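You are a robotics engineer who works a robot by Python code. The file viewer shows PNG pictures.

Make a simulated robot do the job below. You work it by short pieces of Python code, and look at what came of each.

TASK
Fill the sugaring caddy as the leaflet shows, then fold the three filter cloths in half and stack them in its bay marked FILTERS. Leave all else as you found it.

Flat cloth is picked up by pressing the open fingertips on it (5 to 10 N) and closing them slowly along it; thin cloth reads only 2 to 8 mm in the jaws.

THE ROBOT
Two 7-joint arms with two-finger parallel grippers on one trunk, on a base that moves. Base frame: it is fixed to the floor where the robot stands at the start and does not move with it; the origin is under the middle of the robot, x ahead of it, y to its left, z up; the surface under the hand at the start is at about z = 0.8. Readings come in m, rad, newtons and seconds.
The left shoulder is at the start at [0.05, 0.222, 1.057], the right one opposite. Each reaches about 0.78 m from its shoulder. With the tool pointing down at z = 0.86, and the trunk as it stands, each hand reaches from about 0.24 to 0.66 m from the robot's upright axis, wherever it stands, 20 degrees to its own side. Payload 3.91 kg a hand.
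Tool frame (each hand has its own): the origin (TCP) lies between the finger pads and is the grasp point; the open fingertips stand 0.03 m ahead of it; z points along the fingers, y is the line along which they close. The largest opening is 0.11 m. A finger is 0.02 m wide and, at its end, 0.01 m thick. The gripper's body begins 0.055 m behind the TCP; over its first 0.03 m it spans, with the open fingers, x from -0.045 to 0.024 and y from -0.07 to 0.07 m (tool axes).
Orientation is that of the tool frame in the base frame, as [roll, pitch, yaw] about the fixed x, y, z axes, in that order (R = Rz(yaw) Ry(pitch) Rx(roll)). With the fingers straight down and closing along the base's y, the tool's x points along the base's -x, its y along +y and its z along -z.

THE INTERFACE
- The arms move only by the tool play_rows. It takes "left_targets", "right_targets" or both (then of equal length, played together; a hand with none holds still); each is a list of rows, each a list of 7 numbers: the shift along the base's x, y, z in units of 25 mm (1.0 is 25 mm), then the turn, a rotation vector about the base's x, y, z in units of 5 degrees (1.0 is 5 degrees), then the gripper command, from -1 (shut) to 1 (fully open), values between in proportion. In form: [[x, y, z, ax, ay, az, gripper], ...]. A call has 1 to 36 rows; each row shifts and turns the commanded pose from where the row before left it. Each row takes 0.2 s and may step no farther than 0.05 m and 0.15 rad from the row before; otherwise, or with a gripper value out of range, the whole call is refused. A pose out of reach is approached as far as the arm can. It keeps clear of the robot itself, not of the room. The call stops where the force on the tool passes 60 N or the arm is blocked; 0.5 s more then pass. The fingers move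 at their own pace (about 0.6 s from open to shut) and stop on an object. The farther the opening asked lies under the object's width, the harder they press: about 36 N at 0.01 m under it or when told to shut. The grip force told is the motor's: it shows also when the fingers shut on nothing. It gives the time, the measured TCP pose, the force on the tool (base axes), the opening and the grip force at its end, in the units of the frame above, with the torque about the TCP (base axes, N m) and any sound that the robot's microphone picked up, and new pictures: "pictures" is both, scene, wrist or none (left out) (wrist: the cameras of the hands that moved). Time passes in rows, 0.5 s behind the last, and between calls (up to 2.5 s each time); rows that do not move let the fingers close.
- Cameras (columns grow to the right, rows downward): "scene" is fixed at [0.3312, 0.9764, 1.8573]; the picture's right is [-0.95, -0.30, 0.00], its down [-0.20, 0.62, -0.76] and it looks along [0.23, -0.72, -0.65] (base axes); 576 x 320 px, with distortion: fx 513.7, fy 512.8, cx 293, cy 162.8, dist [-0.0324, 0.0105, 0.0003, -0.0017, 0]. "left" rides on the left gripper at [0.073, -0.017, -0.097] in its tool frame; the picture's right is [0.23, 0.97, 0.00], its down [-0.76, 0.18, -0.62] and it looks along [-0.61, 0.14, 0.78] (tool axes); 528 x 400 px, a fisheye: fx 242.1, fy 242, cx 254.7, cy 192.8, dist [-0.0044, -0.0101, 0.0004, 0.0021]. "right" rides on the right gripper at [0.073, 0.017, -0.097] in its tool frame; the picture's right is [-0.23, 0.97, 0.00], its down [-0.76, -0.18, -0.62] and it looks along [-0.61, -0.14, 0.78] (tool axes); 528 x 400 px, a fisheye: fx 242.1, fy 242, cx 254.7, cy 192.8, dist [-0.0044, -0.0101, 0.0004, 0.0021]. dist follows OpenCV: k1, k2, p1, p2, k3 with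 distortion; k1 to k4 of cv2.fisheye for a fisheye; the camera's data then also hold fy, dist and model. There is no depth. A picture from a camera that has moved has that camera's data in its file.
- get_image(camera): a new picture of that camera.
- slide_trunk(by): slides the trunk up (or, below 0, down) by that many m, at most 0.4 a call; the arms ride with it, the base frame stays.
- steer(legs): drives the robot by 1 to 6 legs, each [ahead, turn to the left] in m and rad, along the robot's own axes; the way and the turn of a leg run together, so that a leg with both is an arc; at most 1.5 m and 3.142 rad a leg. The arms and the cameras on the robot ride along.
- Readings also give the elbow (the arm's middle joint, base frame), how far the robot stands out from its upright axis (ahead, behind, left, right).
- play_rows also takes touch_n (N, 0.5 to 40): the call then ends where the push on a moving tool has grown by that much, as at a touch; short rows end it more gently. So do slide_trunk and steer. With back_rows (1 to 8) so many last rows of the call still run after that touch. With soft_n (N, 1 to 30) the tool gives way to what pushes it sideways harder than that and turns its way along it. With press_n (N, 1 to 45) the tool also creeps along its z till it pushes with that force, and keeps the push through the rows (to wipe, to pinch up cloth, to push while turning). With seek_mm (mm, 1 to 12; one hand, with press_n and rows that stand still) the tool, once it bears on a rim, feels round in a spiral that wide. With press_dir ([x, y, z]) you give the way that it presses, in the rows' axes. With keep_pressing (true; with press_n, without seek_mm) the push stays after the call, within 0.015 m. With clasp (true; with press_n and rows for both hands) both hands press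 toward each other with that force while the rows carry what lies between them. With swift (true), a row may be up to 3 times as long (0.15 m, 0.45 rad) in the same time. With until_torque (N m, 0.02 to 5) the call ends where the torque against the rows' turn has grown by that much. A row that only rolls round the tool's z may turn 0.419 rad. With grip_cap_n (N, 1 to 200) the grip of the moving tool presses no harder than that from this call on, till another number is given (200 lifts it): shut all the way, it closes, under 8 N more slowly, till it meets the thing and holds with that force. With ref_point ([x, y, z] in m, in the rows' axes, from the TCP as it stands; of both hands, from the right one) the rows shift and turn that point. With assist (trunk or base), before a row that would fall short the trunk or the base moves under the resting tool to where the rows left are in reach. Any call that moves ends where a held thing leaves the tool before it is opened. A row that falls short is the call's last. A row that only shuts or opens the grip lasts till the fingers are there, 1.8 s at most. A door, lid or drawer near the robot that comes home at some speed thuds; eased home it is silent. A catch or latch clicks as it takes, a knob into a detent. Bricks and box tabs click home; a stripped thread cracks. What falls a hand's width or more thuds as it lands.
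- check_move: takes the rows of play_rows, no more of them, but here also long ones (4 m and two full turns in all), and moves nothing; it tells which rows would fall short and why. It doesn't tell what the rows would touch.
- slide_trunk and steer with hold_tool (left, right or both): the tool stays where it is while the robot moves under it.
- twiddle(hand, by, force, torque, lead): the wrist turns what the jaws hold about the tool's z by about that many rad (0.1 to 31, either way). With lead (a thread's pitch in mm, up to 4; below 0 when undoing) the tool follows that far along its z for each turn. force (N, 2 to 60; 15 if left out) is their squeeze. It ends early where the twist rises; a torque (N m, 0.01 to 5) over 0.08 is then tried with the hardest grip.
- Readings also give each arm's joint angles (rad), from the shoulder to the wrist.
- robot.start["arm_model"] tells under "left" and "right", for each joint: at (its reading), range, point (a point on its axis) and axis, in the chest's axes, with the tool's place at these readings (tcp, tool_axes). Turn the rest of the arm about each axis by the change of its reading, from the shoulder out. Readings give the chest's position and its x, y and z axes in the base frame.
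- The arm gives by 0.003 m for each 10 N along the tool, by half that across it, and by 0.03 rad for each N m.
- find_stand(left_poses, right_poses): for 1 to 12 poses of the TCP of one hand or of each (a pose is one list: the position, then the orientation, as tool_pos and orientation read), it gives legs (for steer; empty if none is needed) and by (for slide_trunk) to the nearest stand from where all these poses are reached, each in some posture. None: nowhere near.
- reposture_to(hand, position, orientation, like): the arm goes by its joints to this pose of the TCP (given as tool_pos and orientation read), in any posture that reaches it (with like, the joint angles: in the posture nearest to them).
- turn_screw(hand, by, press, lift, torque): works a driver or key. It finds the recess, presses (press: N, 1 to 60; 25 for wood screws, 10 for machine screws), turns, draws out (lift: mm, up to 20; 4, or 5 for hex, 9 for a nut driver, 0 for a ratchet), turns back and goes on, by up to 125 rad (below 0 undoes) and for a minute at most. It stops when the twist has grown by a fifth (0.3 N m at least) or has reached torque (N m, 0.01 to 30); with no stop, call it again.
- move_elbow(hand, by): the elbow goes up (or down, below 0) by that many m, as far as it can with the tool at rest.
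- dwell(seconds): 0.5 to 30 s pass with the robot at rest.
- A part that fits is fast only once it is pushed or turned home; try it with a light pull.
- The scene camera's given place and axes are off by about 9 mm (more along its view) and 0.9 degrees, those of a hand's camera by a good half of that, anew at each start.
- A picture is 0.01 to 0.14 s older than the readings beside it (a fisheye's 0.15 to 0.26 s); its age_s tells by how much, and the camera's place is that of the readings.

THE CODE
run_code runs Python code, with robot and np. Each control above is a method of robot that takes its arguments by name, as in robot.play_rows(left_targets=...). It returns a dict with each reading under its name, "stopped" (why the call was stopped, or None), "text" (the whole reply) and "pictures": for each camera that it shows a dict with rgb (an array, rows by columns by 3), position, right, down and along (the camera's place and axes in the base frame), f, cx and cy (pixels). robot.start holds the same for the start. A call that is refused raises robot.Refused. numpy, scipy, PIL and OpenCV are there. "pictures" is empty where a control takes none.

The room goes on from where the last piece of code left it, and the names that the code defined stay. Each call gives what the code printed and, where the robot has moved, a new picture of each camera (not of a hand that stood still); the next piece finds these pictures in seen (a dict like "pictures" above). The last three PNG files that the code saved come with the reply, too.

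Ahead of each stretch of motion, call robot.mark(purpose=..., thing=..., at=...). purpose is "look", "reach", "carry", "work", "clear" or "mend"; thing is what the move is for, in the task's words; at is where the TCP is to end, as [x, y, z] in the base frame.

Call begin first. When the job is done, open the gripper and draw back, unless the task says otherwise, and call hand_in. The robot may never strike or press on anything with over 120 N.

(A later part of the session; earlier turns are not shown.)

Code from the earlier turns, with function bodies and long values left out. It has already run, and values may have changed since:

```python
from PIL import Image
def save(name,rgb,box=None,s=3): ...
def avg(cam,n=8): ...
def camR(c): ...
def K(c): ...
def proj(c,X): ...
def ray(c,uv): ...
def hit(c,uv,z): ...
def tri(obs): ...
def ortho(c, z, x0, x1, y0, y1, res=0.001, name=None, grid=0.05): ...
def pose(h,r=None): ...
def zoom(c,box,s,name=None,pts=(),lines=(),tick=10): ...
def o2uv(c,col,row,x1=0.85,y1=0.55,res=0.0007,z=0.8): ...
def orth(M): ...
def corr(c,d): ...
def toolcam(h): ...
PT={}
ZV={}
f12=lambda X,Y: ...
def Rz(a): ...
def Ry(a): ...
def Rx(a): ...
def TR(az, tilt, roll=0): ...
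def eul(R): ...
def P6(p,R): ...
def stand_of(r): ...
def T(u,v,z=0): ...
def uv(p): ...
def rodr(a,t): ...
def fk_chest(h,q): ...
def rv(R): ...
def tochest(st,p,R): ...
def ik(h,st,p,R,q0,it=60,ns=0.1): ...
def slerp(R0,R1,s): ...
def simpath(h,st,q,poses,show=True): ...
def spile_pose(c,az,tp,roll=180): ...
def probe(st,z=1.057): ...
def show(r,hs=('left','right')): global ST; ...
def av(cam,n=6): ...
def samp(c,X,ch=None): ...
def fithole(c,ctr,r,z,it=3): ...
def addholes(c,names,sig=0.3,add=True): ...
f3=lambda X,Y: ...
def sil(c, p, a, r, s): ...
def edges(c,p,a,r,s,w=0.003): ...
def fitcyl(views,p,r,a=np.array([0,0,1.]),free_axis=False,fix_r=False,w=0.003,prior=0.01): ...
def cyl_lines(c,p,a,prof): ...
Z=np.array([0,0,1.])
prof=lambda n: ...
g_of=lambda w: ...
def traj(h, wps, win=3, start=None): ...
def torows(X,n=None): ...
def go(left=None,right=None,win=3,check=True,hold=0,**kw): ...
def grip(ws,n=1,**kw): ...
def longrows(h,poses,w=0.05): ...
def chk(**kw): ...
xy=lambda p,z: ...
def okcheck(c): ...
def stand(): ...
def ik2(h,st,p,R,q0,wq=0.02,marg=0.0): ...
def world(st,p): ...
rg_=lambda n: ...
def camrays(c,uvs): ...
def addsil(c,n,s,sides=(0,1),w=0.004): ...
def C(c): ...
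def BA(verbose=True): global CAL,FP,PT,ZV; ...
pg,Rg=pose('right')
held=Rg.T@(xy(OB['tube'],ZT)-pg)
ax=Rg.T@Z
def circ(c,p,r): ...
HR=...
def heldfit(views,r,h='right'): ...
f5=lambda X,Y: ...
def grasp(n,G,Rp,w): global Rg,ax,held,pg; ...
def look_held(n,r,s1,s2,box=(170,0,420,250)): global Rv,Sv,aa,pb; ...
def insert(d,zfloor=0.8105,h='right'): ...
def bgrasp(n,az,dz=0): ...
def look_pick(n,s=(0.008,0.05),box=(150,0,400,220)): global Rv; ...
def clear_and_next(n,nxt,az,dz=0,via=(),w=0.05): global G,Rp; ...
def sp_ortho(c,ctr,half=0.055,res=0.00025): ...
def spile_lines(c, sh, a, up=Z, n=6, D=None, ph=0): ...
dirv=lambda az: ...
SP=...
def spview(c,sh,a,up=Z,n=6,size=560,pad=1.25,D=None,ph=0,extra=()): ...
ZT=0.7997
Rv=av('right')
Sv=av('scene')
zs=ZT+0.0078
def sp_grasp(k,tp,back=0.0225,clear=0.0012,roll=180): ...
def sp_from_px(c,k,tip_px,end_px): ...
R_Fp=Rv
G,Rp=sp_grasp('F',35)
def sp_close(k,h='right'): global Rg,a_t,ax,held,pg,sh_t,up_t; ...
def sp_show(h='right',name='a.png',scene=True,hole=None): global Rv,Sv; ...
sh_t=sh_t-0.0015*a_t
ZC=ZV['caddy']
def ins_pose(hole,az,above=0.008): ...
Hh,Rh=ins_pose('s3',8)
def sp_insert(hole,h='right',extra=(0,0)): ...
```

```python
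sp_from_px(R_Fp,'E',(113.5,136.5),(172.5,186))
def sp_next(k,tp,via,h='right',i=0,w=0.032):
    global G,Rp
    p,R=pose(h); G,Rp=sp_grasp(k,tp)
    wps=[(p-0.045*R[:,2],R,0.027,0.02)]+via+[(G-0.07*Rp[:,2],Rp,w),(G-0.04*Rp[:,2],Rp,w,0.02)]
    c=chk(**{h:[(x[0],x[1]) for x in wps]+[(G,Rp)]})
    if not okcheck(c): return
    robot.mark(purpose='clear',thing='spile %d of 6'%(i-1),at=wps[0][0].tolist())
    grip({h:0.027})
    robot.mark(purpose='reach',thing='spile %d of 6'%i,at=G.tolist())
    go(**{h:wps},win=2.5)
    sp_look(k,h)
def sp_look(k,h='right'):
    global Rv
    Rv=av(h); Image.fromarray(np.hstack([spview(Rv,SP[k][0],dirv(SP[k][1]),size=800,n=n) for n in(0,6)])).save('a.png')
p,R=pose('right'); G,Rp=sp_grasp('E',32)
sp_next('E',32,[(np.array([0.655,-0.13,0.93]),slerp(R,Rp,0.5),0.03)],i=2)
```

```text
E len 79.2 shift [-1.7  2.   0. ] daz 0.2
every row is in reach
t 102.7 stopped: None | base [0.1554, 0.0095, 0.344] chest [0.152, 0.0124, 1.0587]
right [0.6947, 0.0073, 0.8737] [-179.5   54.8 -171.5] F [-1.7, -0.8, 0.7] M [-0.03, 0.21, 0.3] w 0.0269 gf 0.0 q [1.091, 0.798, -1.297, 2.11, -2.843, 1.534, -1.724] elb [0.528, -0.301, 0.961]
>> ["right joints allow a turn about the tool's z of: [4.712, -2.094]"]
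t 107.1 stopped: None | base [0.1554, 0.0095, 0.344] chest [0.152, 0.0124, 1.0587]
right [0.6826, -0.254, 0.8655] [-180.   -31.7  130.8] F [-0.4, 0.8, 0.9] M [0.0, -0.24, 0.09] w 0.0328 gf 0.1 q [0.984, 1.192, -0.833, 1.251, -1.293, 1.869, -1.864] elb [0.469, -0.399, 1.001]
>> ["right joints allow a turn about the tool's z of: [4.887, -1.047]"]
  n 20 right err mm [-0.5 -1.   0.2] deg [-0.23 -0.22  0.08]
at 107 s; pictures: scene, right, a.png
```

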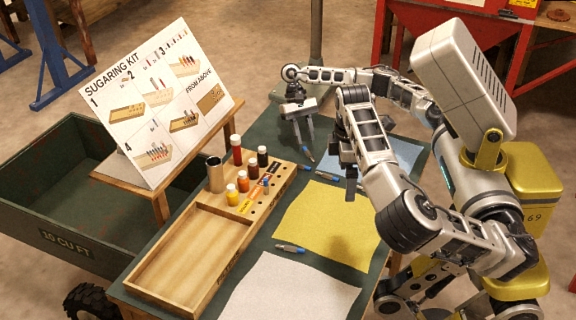

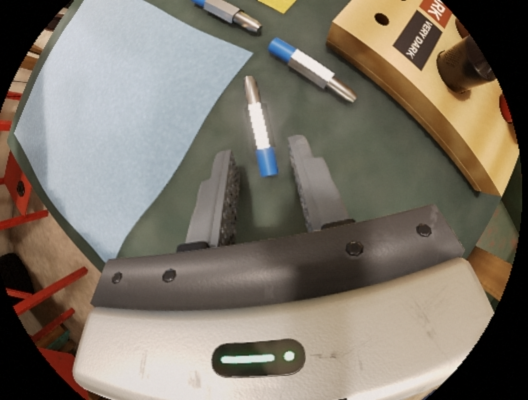

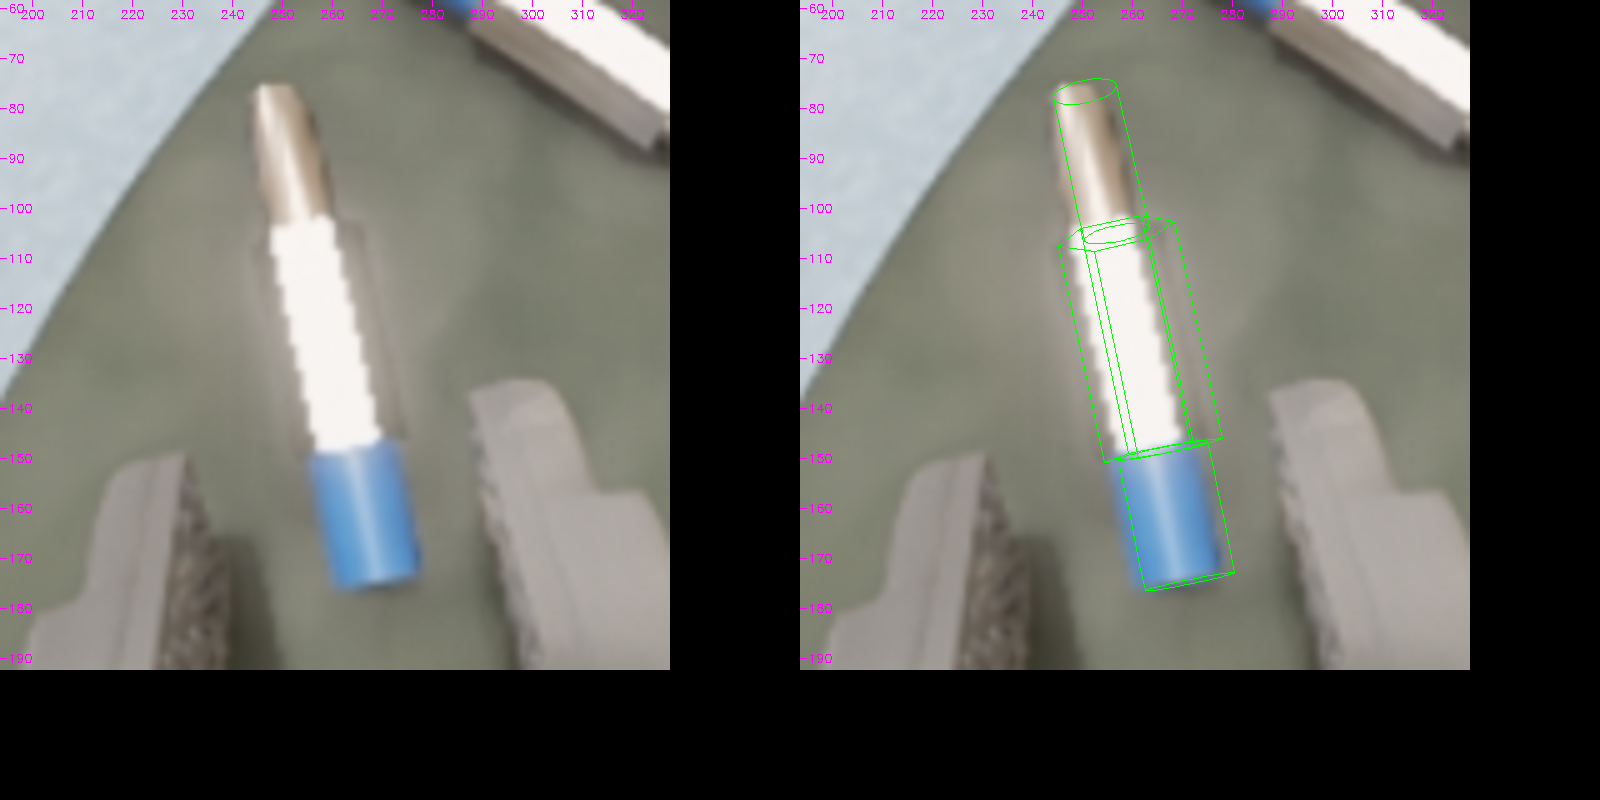

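```python
R_Ep=Rv
Sv=av('scene',10); zoom(C(Sv),(200,125,320,225),10,'a.png')
```

```text
at 107 s; pictures: a.png
```

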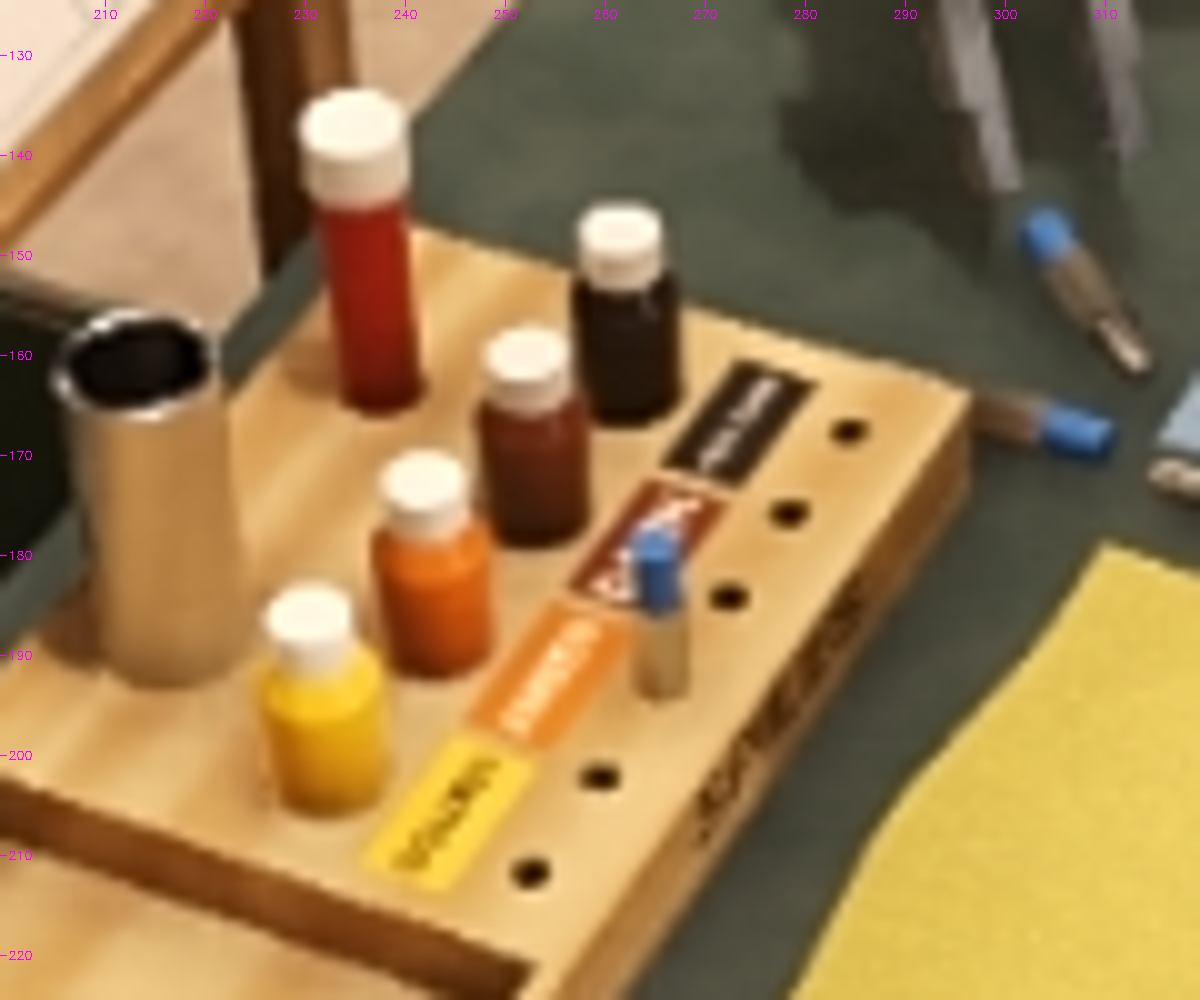

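```python
ZC=0.8388
sp_from_px(Rv,'E',(249,76.2),(269.2,174.7))
G,Rp=sp_grasp('E',32)
go(right=[(G,Rp,0.03,0.012)],win=2)
sp_close('E')
for az in (0,8,16):
    Hh,Rh=ins_pose('s4',az)
    c=chk(right=[(pg+[0,-0.0,0.06],Rg),([0.665,-0.12,0.93],slerp(Rg,Rh,0.6)),(Hh+[0,0,0.025],Rh),(Hh-[0,0,0.036],Rh)])
sp_show(scene=False)
```

```text
E len 78.4 shift [-1.2 -0.3  0. ] daz -0.5
t 108.6 stopped: None | base [0.1554, 0.0095, 0.344] chest [0.152, 0.0124, 1.0587]
right [0.6681, -0.2368, 0.8311] [-179.8  -32.1  129.8] F [-0.4, 1.9, 1.6] M [-0.18, -0.21, 0.12] w 0.0298 gf 0.0 q [0.878, 1.213, -0.845, 1.342, -1.267, 1.747, -1.829] elb [0.459, -0.404, 0.993]
>> ["right joints allow a turn about the tool's z of: [4.887, -1.047]"]
  n 6 right err mm [ 0.3  0.7 -0.3] deg [-0.05  0.19 -0.29]
t 109.2 stopped: None | base [0.1554, 0.0095, 0.344] chest [0.152, 0.0124, 1.0587]
right [0.6682, -0.2368, 0.8311] [-179.8  -32.1  129.8] F [-0.3, 2.0, 1.5] M [-0.2, -0.26, 0.09] w 0.0158 gf 36.1 q [0.878, 1.213, -0.845, 1.342, -1.267, 1.747, -1.829] elb [0.459, -0.404, 0.993]
>> ["right joints allow a turn about the tool's z of: [4.887, -1.047]"]
in hand [0.0157 0.     0.0377] [0.847 0.    0.531]
every row is in reach
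every row is in reach
every row is in reach
at 109 s; pictures: scene, right, a.png
```

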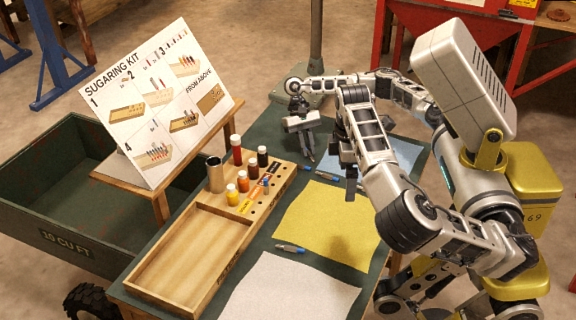

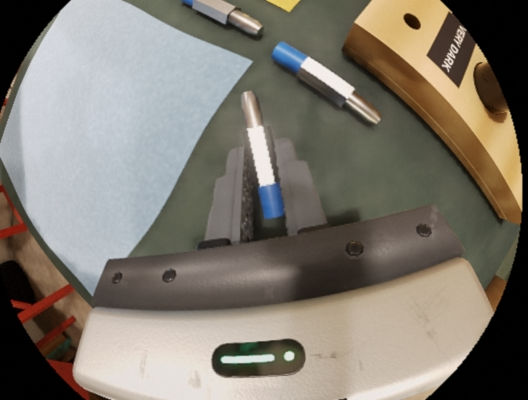

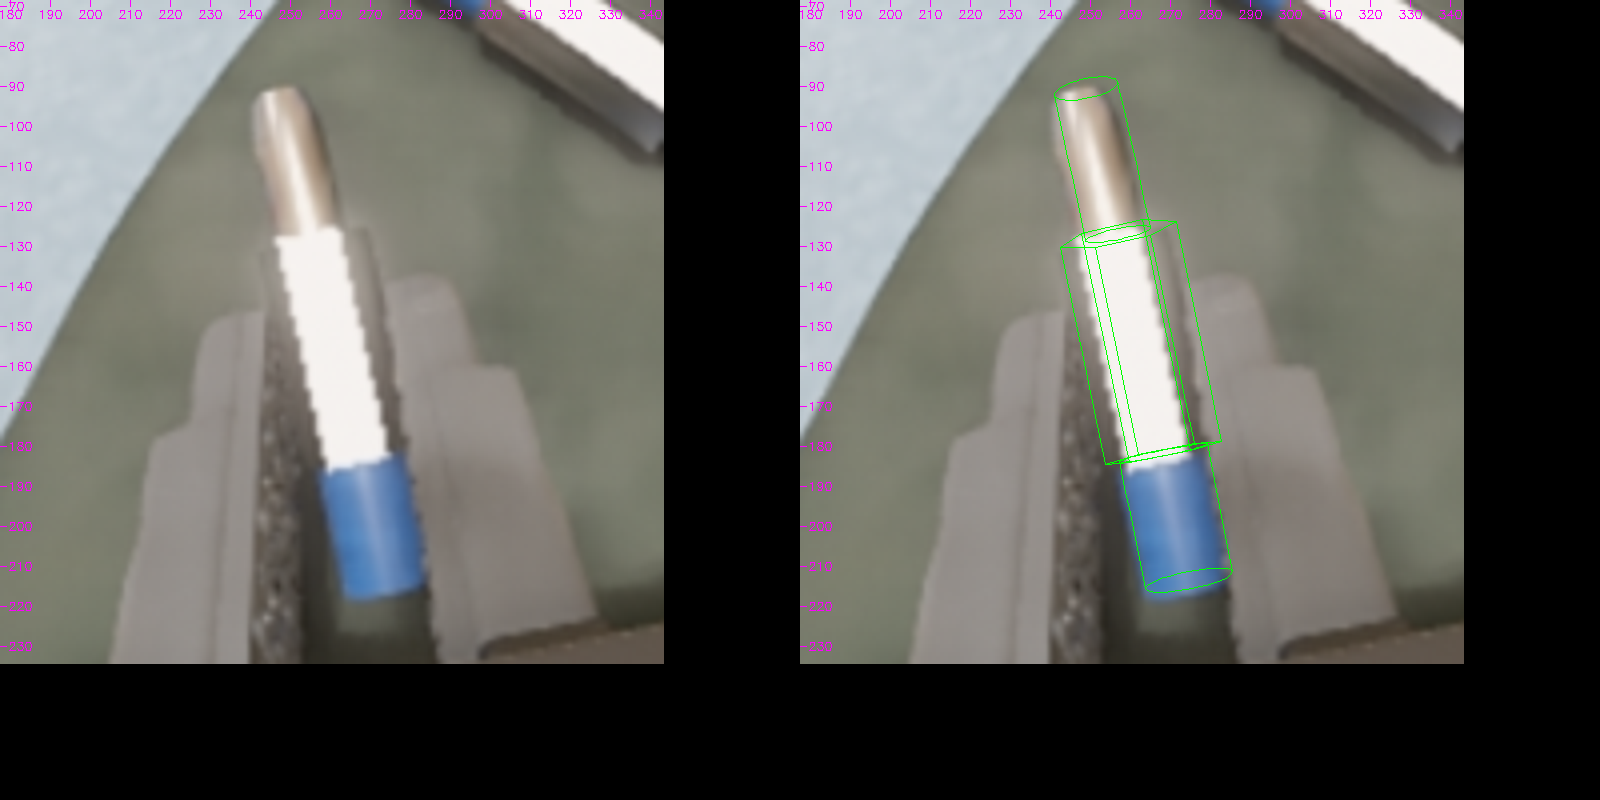

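```python
R_Eg=Rv
sh_t=sh_t-0.0008*a_t+[0,-0.0004,0]
Hh,Rh=ins_pose('s4',5)
robot.mark(purpose='carry',thing='spile 2 of 6',at=(Hh-[0,0,0.032]).tolist())
go(right=[(pg+[0,0,0.055],Rg,0,0.025),([0.665,-0.12,0.925],slerp(Rg,Rh,0.6),0),(Hh+[-0.004,-0.004,0.018],Rh,0),(Hh,Rh,0,0.012)],win=2.5)
sp_show(hole='s4')
```

```text
t 113.7 stopped: None | base [0.1554, 0.0095, 0.344] chest [0.152, 0.0124, 1.0587]
right [0.6887, -0.0315, 0.9027] [-179.8   57.6 -174.8] F [-1.4, -1.9, 0.8] M [-0.06, 0.39, 0.58] w 0.0158 gf 35.4 q [1.063, 0.909, -1.21, 2.231, -2.847, 1.59, -1.731] elb [0.515, -0.331, 0.969]
>> ["right joints allow a turn about the tool's z of: [4.712, -2.094]"]
  n 21 right err mm [ 0.9 -0.4 -0.6] deg [-0.14  0.32  0.02]
at 114 s; pictures: scene, right, a.png
```

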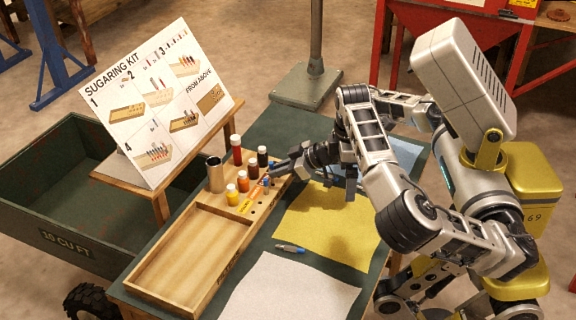

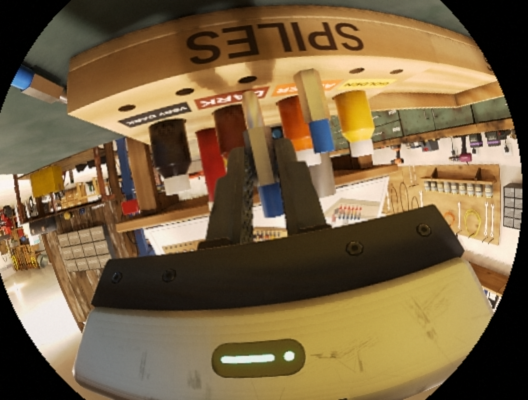

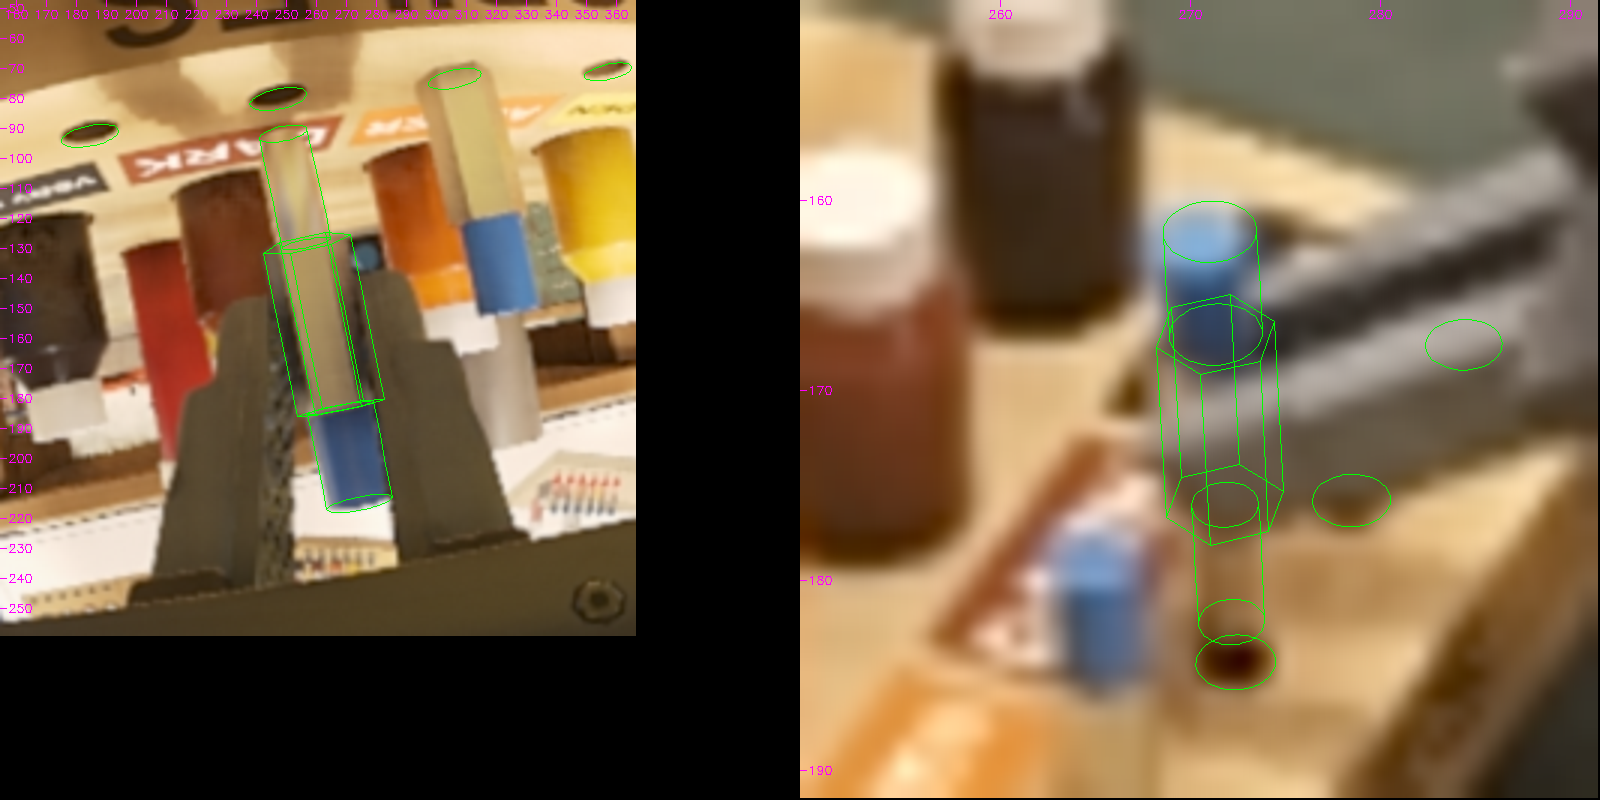

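```python
e=sp_insert('s4',extra=(-0.0006,0))
assert e<0.004
sp_from_px(R_Ep,'D',(353.5,98),(273.5,45))
sp_next('D',32,[(np.array([0.645,-0.10,0.925]),TR(0,42,90),0.027)],i=3,w=0.029)
```

```text
corr [-1.1  0.6  0. ]
t 116.4 stopped: stopped in row 10 (right hand): the force on the tool changed by as much as was asked; the commanded pose now lies on the row's line, as far along as the tool got | base [0.1554, 0.0095, 0.344] chest [0.152, 0.0124, 1.0584]
right [0.6868, -0.0312, 0.8729] [ 180.    58.  -175.1] F [-1.2, -1.6, 1.9] M [0.07, 0.29, 0.5] w 0.0158 gf 36.5 q [1.326, 0.934, -1.623, 2.21, -2.854, 1.496, -1.485] elb [0.526, -0.331, 1.011]
>> ["right joints allow a turn about the tool's z of: [4.538, -2.094]", "stopped in row 10 (right hand): the force on the tool changed by as much as was asked; the commanded pose now lies on the row's line, as far along as the tool got"]
  n 10 right err mm [-0.8 -0.3  5.4] deg [ 0.13 -0.39 -0.13]
shoulder over top mm 1.6 [-1.  -0.2  2.1]
D len 75.2 shift [-5.1  0.   0. ] daz -0.6
every row is in reach
t 116.9 stopped: None | base [0.1554, 0.0095, 0.344] chest [0.152, 0.0124, 1.0585]
right [0.6868, -0.0313, 0.8729] [ 180.    58.  -175.1] F [-0.9, -1.6, 1.6] M [0.05, 0.28, 0.5] w 0.0269 gf 0.0 q [1.326, 0.934, -1.623, 2.21, -2.854, 1.496, -1.487] elb [0.526, -0.331, 1.011]
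>> ["right joints allow a turn about the tool's z of: [4.538, -2.094]"]
t 123.6 stopped: None | base [0.1554, 0.0095, 0.344] chest [0.152, 0.0124, 1.0585]
right [0.6322, -0.1598, 0.8652] [179.8 -32.1  -6.2] F [-1.7, -2.1, 0.5] M [-0.07, 0.04, 0.38] w 0.0298 gf 0.0 q [0.738, 1.286, -0.801, 2.353, -2.304, 1.593, 1.381] elb [0.439, -0.42, 0.996]
>> ["right joints allow a turn about the tool's z of: [2.094, -4.363]"]
  n 32 right err mm [ 0.2 -0.1 -0.1] deg [-0.18 -0.07  0.28]
at 124 s; pictures: scene, right, a.png
```

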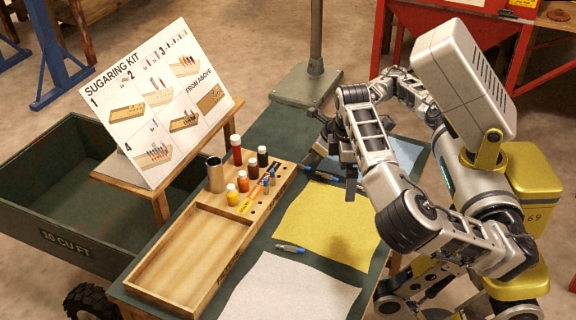

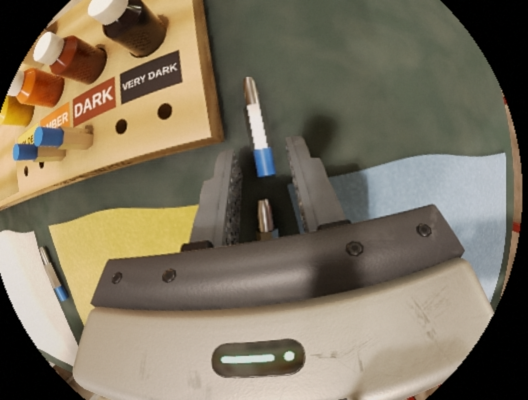

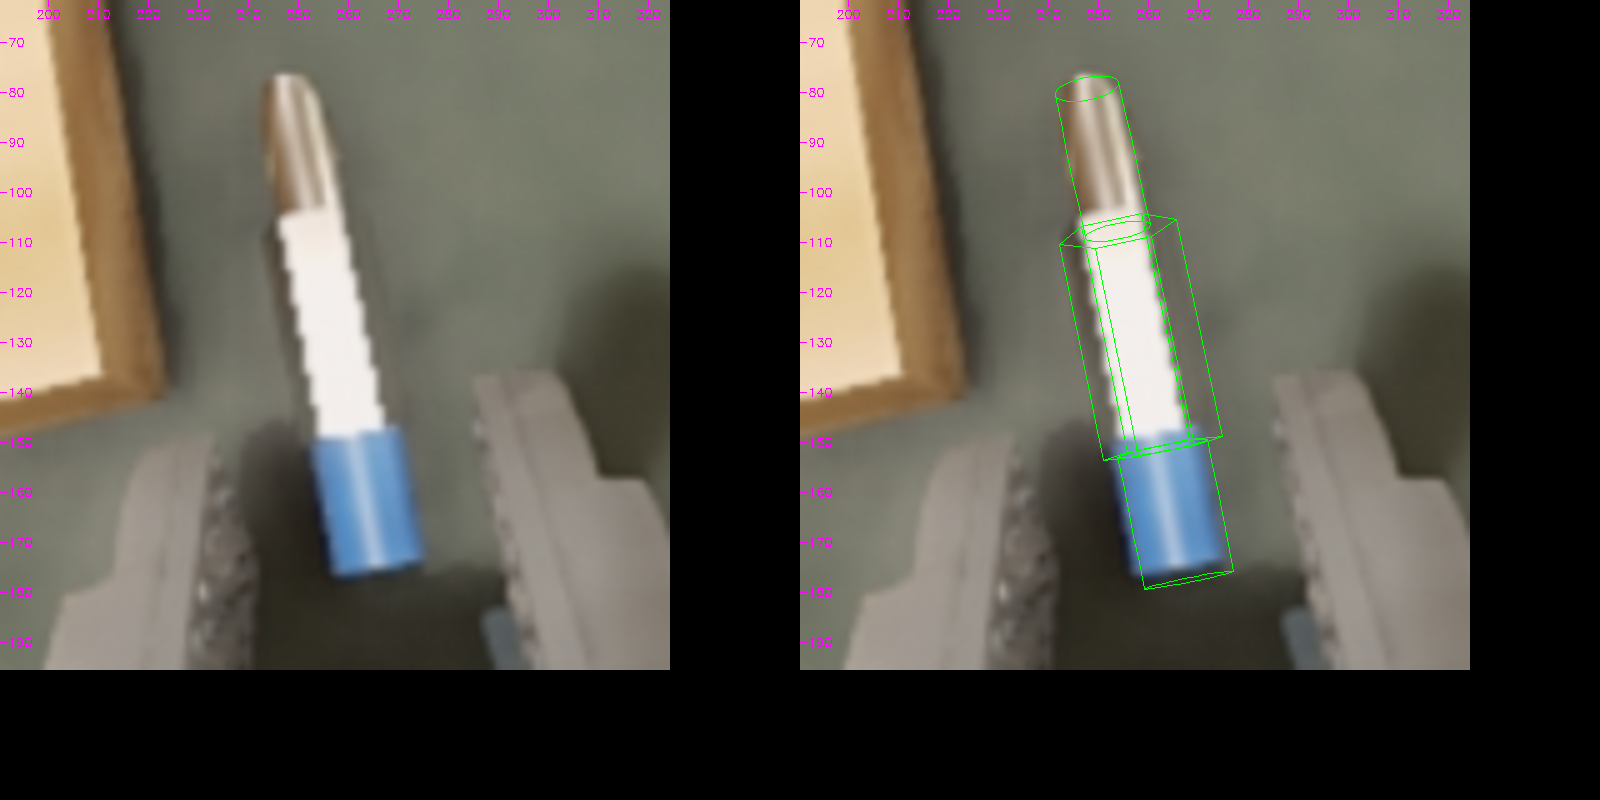

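```python
R_Dp=Rv
sp_from_px(Rv,'D',(247.8,77.3),(265.6,175))
cc=C(Rv); a=dirv(SP['D'][1]); n_=np.cross(Z,a)
for px,z in (((223,141.5),ZT),((210.5,136.5),ZC)):
    q=hit(cc,px,z)-SP['D'][0]; print('corner along %.1f lateral %.1f'%(q@a*1000,q@n_*1000))
G,Rp=sp_grasp('D',32)
go(right=[(G,Rp,0.027,0.012)],win=2)
sp_close('D')
for az in (-5,3):
    Hh,Rh=ins_pose('s5',az)
    c=chk(right=[(pg-0.05*Rg[:,2]+[0,0,0.02],Rg),([0.64,-0.12,0.925],TR(0,42,90)),(Hh+[0,0,0.02],Rh),(Hh-[0,0,0.036],Rh)])
sp_show(scene=False)
```

```text
D len 77.5 shift [1.9 0.  0. ] daz -1.4
corner along -21.9 lateral 29.3
corner along -22.2 lateral 28.0
t 125.3 stopped: None | base [0.1554, 0.0095, 0.344] chest [0.152, 0.0124, 1.0585]
right [0.6553, -0.1608, 0.8315] [179.8 -32.1  -8.1] F [-2.4, -0.7, 0.2] M [-0.09, -0.1, 0.31] w 0.0269 gf 0.1 q [0.691, 1.229, -0.846, 2.239, -2.403, 1.531, 1.377] elb [0.444, -0.412, 0.979]
>> ["right joints allow a turn about the tool's z of: [2.269, -4.538]"]
  n 6 right err mm [0.2 0.5 0.1] deg [-0.18 -0.06 -0.21]
t 125.8 stopped: None | base [0.1554, 0.0095, 0.344] chest [0.152, 0.0124, 1.0585]
right [0.6554, -0.1608, 0.8314] [179.8 -32.1  -8.1] F [-2.3, -0.6, 0.0] M [-0.1, -0.08, 0.2] w 0.0158 gf 35.9 q [0.691, 1.229, -0.846, 2.239, -2.403, 1.529, 1.377] elb [0.444, -0.412, 0.979]
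>> ["right joints allow a turn about the tool's z of: [2.269, -4.538]"]
in hand [0.0155 0.     0.0379] [0.847 0.    0.531]
every row is in reach
every row is in reach
at 126 s; pictures: scene, right, a.png
```

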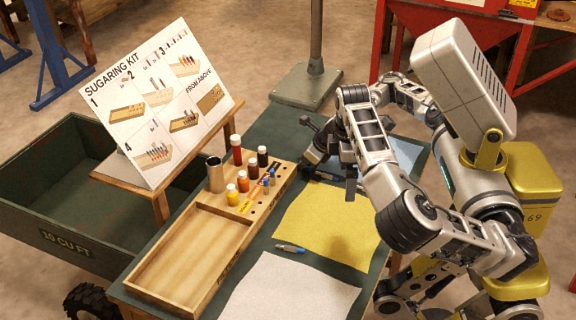

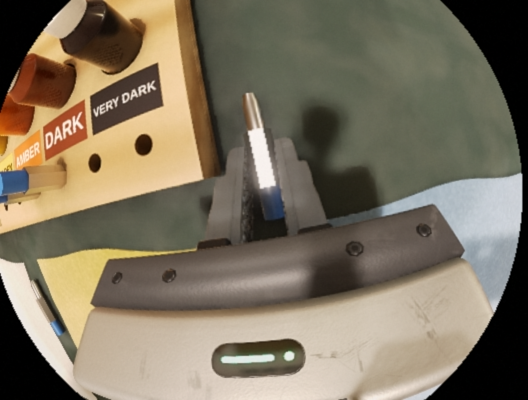

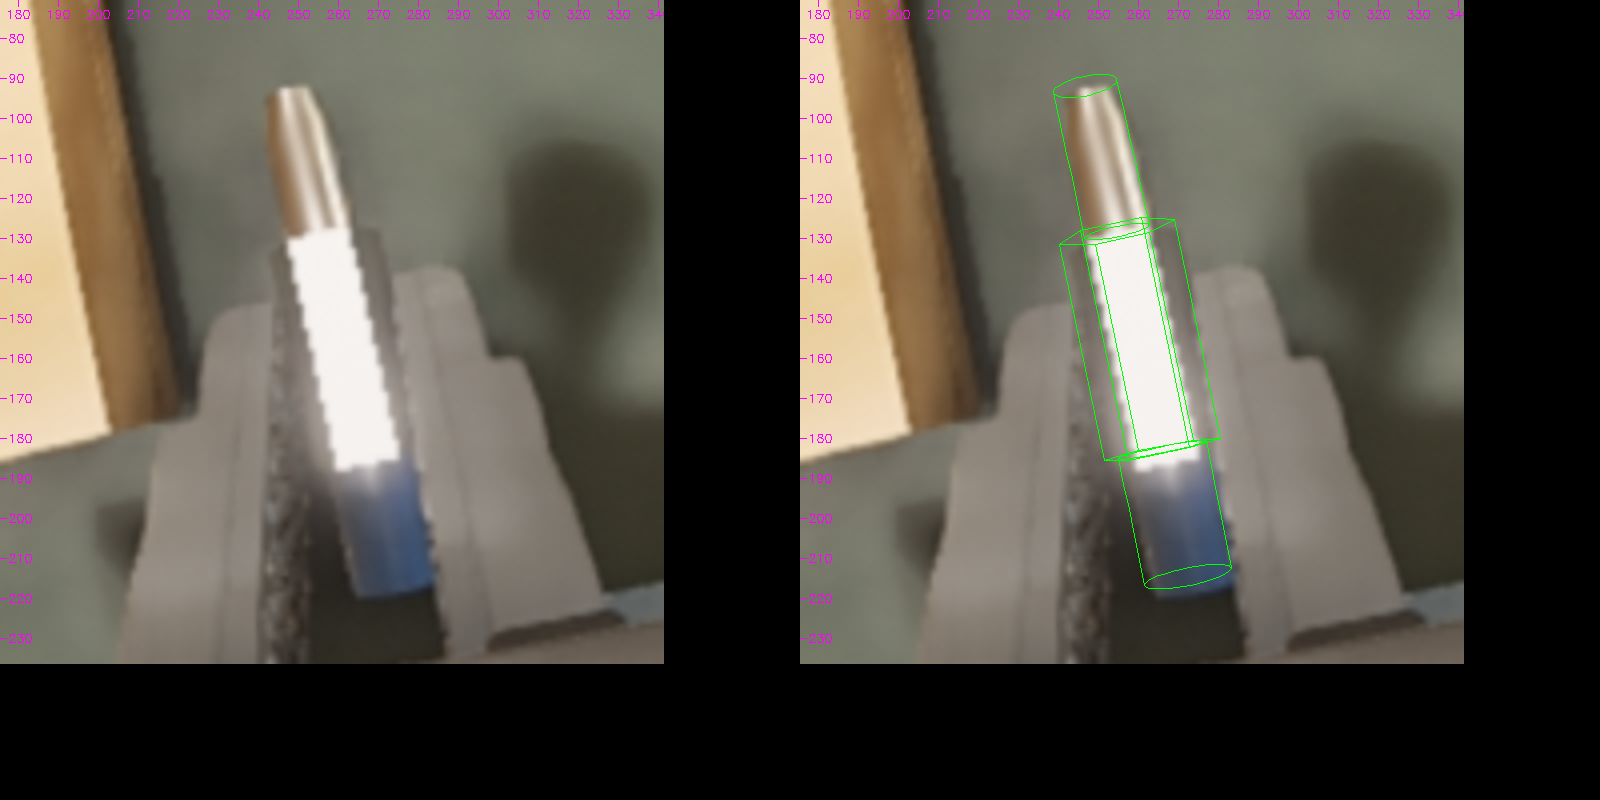

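```python
sh_t=sh_t-0.0015*a_t+[0,0.0006,0]
Hh,Rh=ins_pose('s5',0)
robot.mark(purpose='carry',thing='spile 3 of 6',at=(Hh-[0,0,0.032]).tolist())
go(right=[(pg-0.04*Rg[:,2]+[0,0,0.025],Rg,0,0.028),([0.645,-0.125,0.925],TR(-3,44,90),0),(Hh+[-0.003,-0.003,0.016],Rh,0),(Hh,Rh,0,0.012)],win=2.5)
sp_show(hole='s5')
```

```text
t 132.7 stopped: None | base [0.1554, 0.0095, 0.344] chest [0.152, 0.0124, 1.0583]
right [0.6821, -0.0695, 0.9026] [179.8  58.  179.6] F [-1.0, -2.4, 0.9] M [-0.01, 0.24, 0.57] w 0.0158 gf 35.9 q [1.272, 1.035, -1.463, 2.297, -2.796, 1.59, -1.545] elb [0.509, -0.357, 1.011]
>> ["right joints allow a turn about the tool's z of: [4.712, -1.92]"]
  n 32 right err mm [-0.1 -0.2  0. ] deg [ 0.11 -0.07 -0.2 ]
at 133 s; pictures: scene, right, a.png
```

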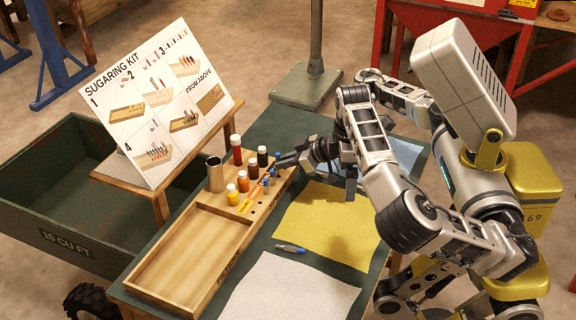

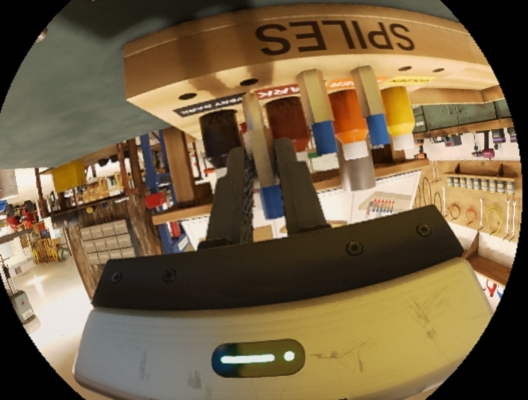

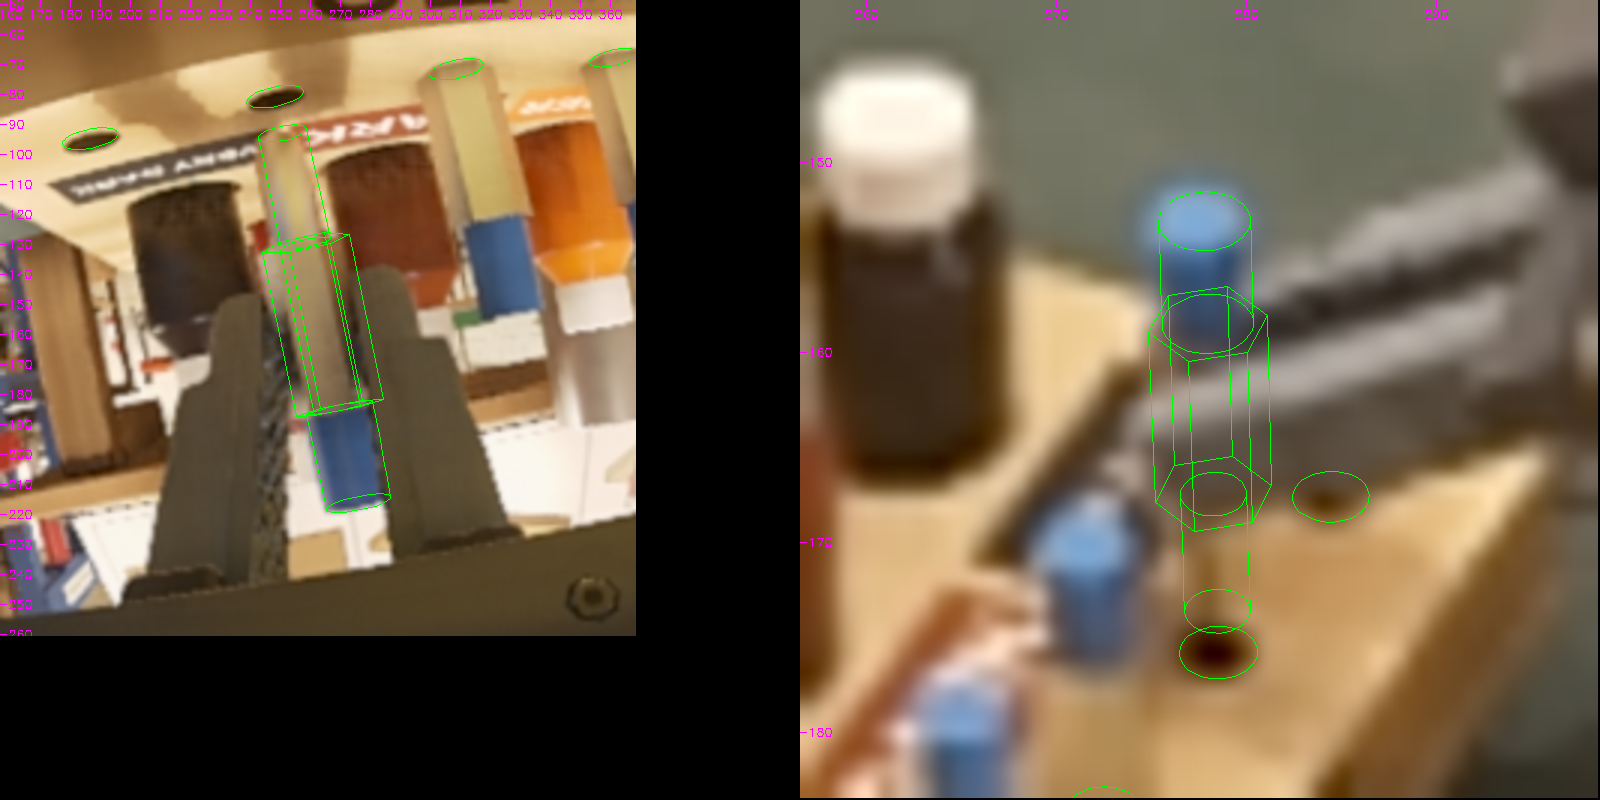

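```python
e=sp_insert('s5',extra=(-0.0003,0.0003))
p,R=pose('right')
for tp in (24,28,32):
    G,Rp=sp_grasp('C',tp); print(tp,G.round(3))
    chk(right=[(p-0.045*R[:,2],R),([0.63,-0.12,0.92],TR(-3,40,90)),(G+[0,0,0.055],Rp),(G,Rp)])
pl,Rl=pose('left')
G,Rp=sp_grasp('A',32)
for s in (90,-90):
    chk(left=[([0.53,0.15,0.98],TR(10,15,s)),(G-0.05*Rp[:,2],Rp),(G,Rp)])
```

```text
corr [-0.3  0.5  0. ]
t 135.4 stopped: stopped in row 10 (right hand): the force on the tool changed by as much as was asked; the commanded pose now lies on the row's line, as far along as the tool got | base [0.1554, 0.0095, 0.344] chest [0.152, 0.0126, 1.0585]
right [0.681, -0.0686, 0.8718] [179.8  58.  179.9] F [-1.4, 0.4, 1.5] M [0.15, 0.31, 0.52] w 0.0158 gf 35.5 q [1.377, 1.023, -1.7, 2.271, -2.854, 1.525, -1.41] elb [0.514, -0.353, 1.023]
>> ["right joints allow a turn about the tool's z of: [4.363, -2.094]", "stopped in row 10 (right hand): the force on the tool changed by as much as was asked; the commanded pose now lies on the row's line, as far along as the tool got"]
  n 10 right err mm [-0.8  0.4  5.2] deg [-0.    0.    0.29]
shoulder over top mm 1.2 [-1.1  0.8  1.6]
24 [ 0.564 -0.14   0.832]
every row is in reach
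28 [ 0.563 -0.14   0.832]
right hand would fall short: row 3, 4 (row 3: joint 4 at its end (1 is at the shoulder); short by 0.017 m and 0.332 rad; the last pose is in reach with the trunk moved by 0.05 m; with assist the robot looks for a place from which the rows are in reach)
32 [ 0.562 -0.14   0.831]
right hand would fall short: row 3, 4 (row 3: joint 4 at its end (1 is at the shoulder); short by 0.034 m and 0.698 rad; the last pose is in reach with the trunk moved by 0.05 m; with assist the robot looks for a place from which the rows are in reach)
left hand would fall short: row 1, 2, 3 (row 1: joint 7 at its end (1 is at the shoulder); short by 0.024 m and 0.314 rad; another posture of the arm reaches the last pose; with assist the robot looks for a place from which the rows are in reach)
every row is in reach
at 135 s; pictures: scene, right
```

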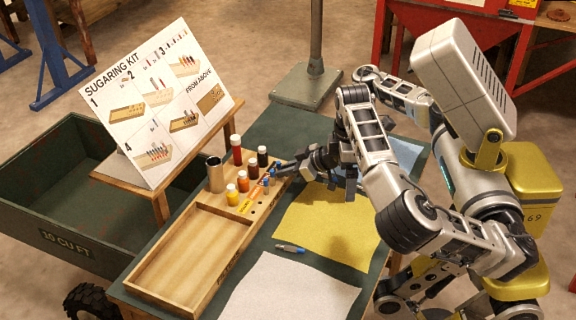

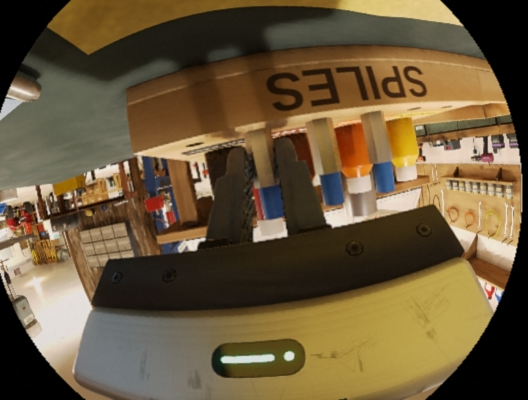

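```python
p,R=pose('right'); park=np.array([0.624,-0.19,0.98]); Rpark=TR(124,12,180)
G,Rp=sp_grasp('A',32)
wr=[(p-0.05*R[:,2],R,0.027,0.02),(park,Rpark,0.05)]
wl=[([0.53,0.15,0.99],TR(10,15,-90),0.07),(G-0.07*Rp[:,2],Rp,0.032),(G-0.04*Rp[:,2],Rp,0.032,0.02)]
robot.mark(purpose='clear',thing='spile 3 of 6',at=park.tolist())
grip({'right':0.027})
robot.mark(purpose='reach',thing='spile 4 of 6',at=G.tolist())
go(left=wl,right=wr,win=2.5)
sp_look('A','left'); L_Ap=Rv
```

```text
t 136.0 stopped: None | base [0.1554, 0.0095, 0.344] chest [0.152, 0.0124, 1.0585]
right [0.6814, -0.0701, 0.8706] [179.8  58.  179.8] F [-1.4, -1.9, 1.0] M [-0.06, 0.3, 0.51] w 0.0269 gf 0.1 q [1.375, 1.026, -1.702, 2.269, -2.857, 1.522, -1.41] elb [0.513, -0.354, 1.023]
>> ["right joints allow a turn about the tool's z of: [4.363, -2.094]"]
t 141.9 stopped: None | base [0.1554, 0.0095, 0.344] chest [0.152, 0.0124, 1.0597]
left [0.5641, 0.1513, 0.8656] [179.8 -32.1   4.8] F [-0.3, 0.2, 1.2] M [0.0, -0.06, 0.13] w 0.0318 gf 0.0 q [2.108, 0.138, -2.217, 1.986, -1.939, 0.86, 1.759] elb [0.362, 0.35, 1.201]
right [0.6238, -0.1897, 0.98] [-179.9  -12.1  123.9] F [-0.9, 1.6, -0.4] M [-0.16, -0.04, -0.09] w 0.0509 gf 0.0 q [1.564, 1.316, -1.206, 1.826, -1.265, 1.855, -1.23] elb [0.456, -0.416, 1.066]
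>> ["left joints allow a turn about the tool's z of: [5.061, -2.269]", "right joints allow a turn about the tool's z of: [4.189, -1.745]"]
  n 27 left err mm [0.1 0.1 0.3] deg [-0.17 -0.1  -0.3 ]
  n 27 right err mm [-0.2  0.3 -0. ] deg [ 0.02  0.12 -0.11]
at 142 s; pictures: scene, right, left, a.png
```

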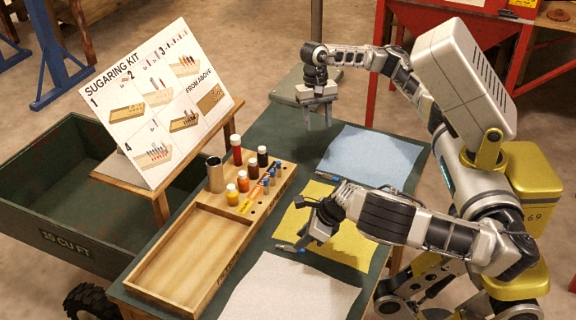

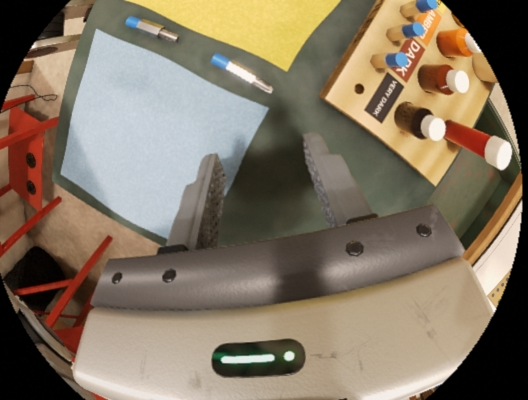

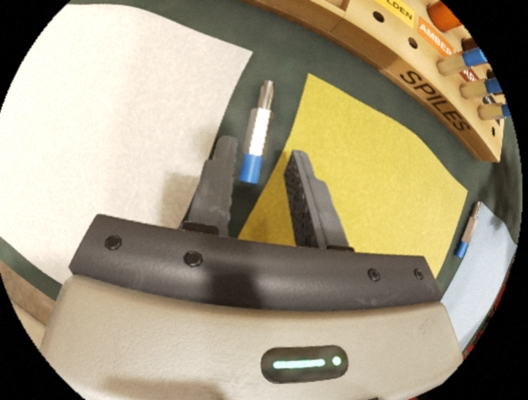

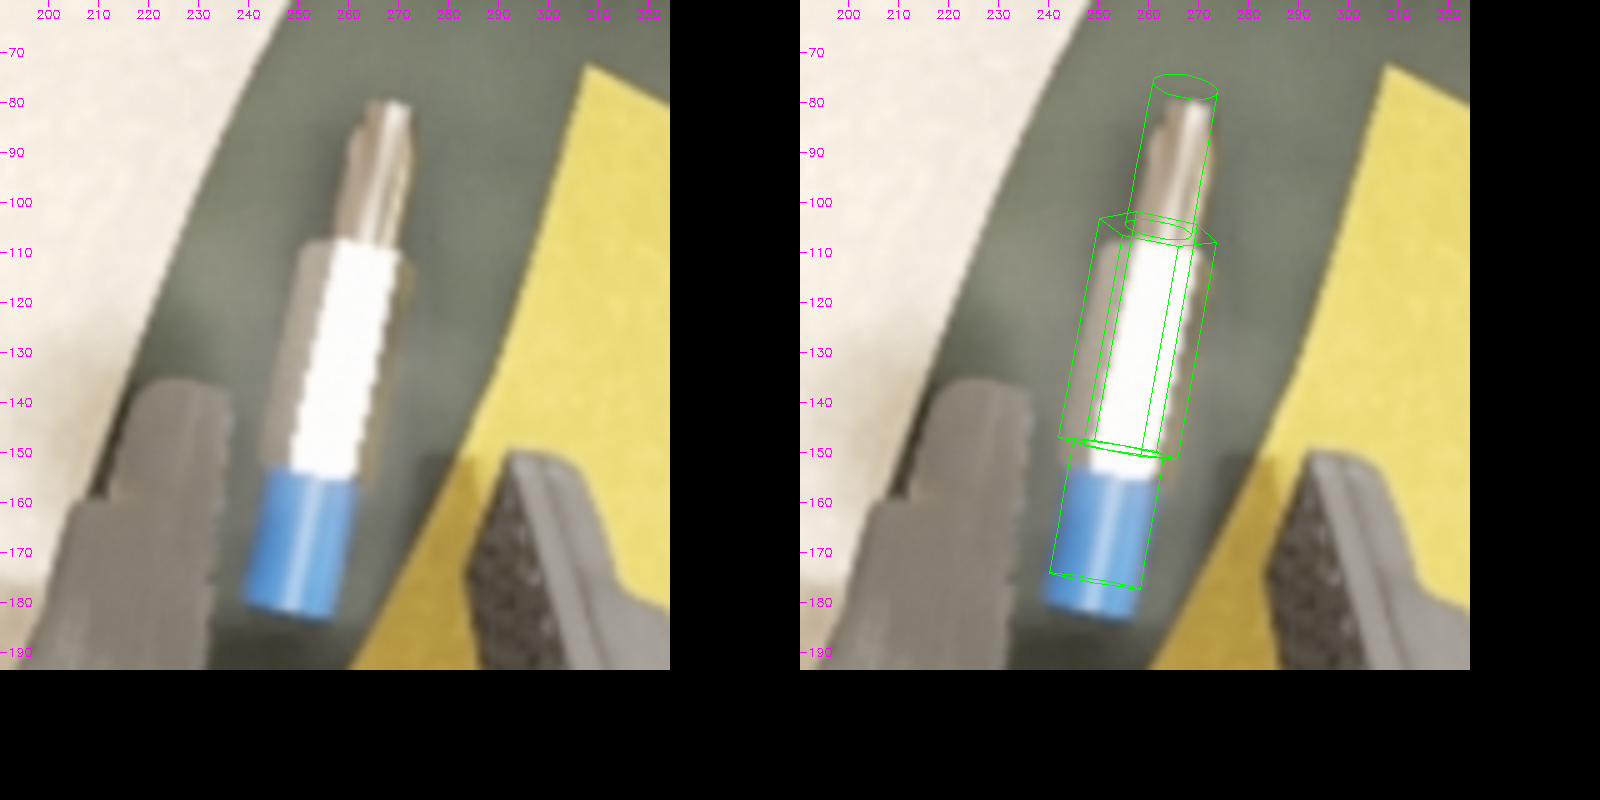

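```python
addholes(L_Ap,['s1','s2'])
f5=lambda X,Y:np.array([190+X/5-0.5,59+Y/5-0.5])
zoom(C(L_Ap),(200,30,340,200),6,'a.png',pts=[proj(C(L_Ap),PT[k]) for k in('yFL','wFR')])
R_pk=av('right'); zoom(C(R_pk),(80,0,380,180),5,'b.png',pts=[proj(C(R_pk),PT[k]) for k in('yFR','bFL','bNL')],lines=sum([spile_lines(C(R_pk),SP[k][0],dirv(SP[k][1])) for k in 'BC'],[]))
```

```text
left s1 d [-1.4 -1.4] r 5.7 res 0.15 ok 1.00
left s2 d [-1.  -1.9] r 5.8 res 0.13 ok 1.00
at 142 s; pictures: a.png, b.png
```

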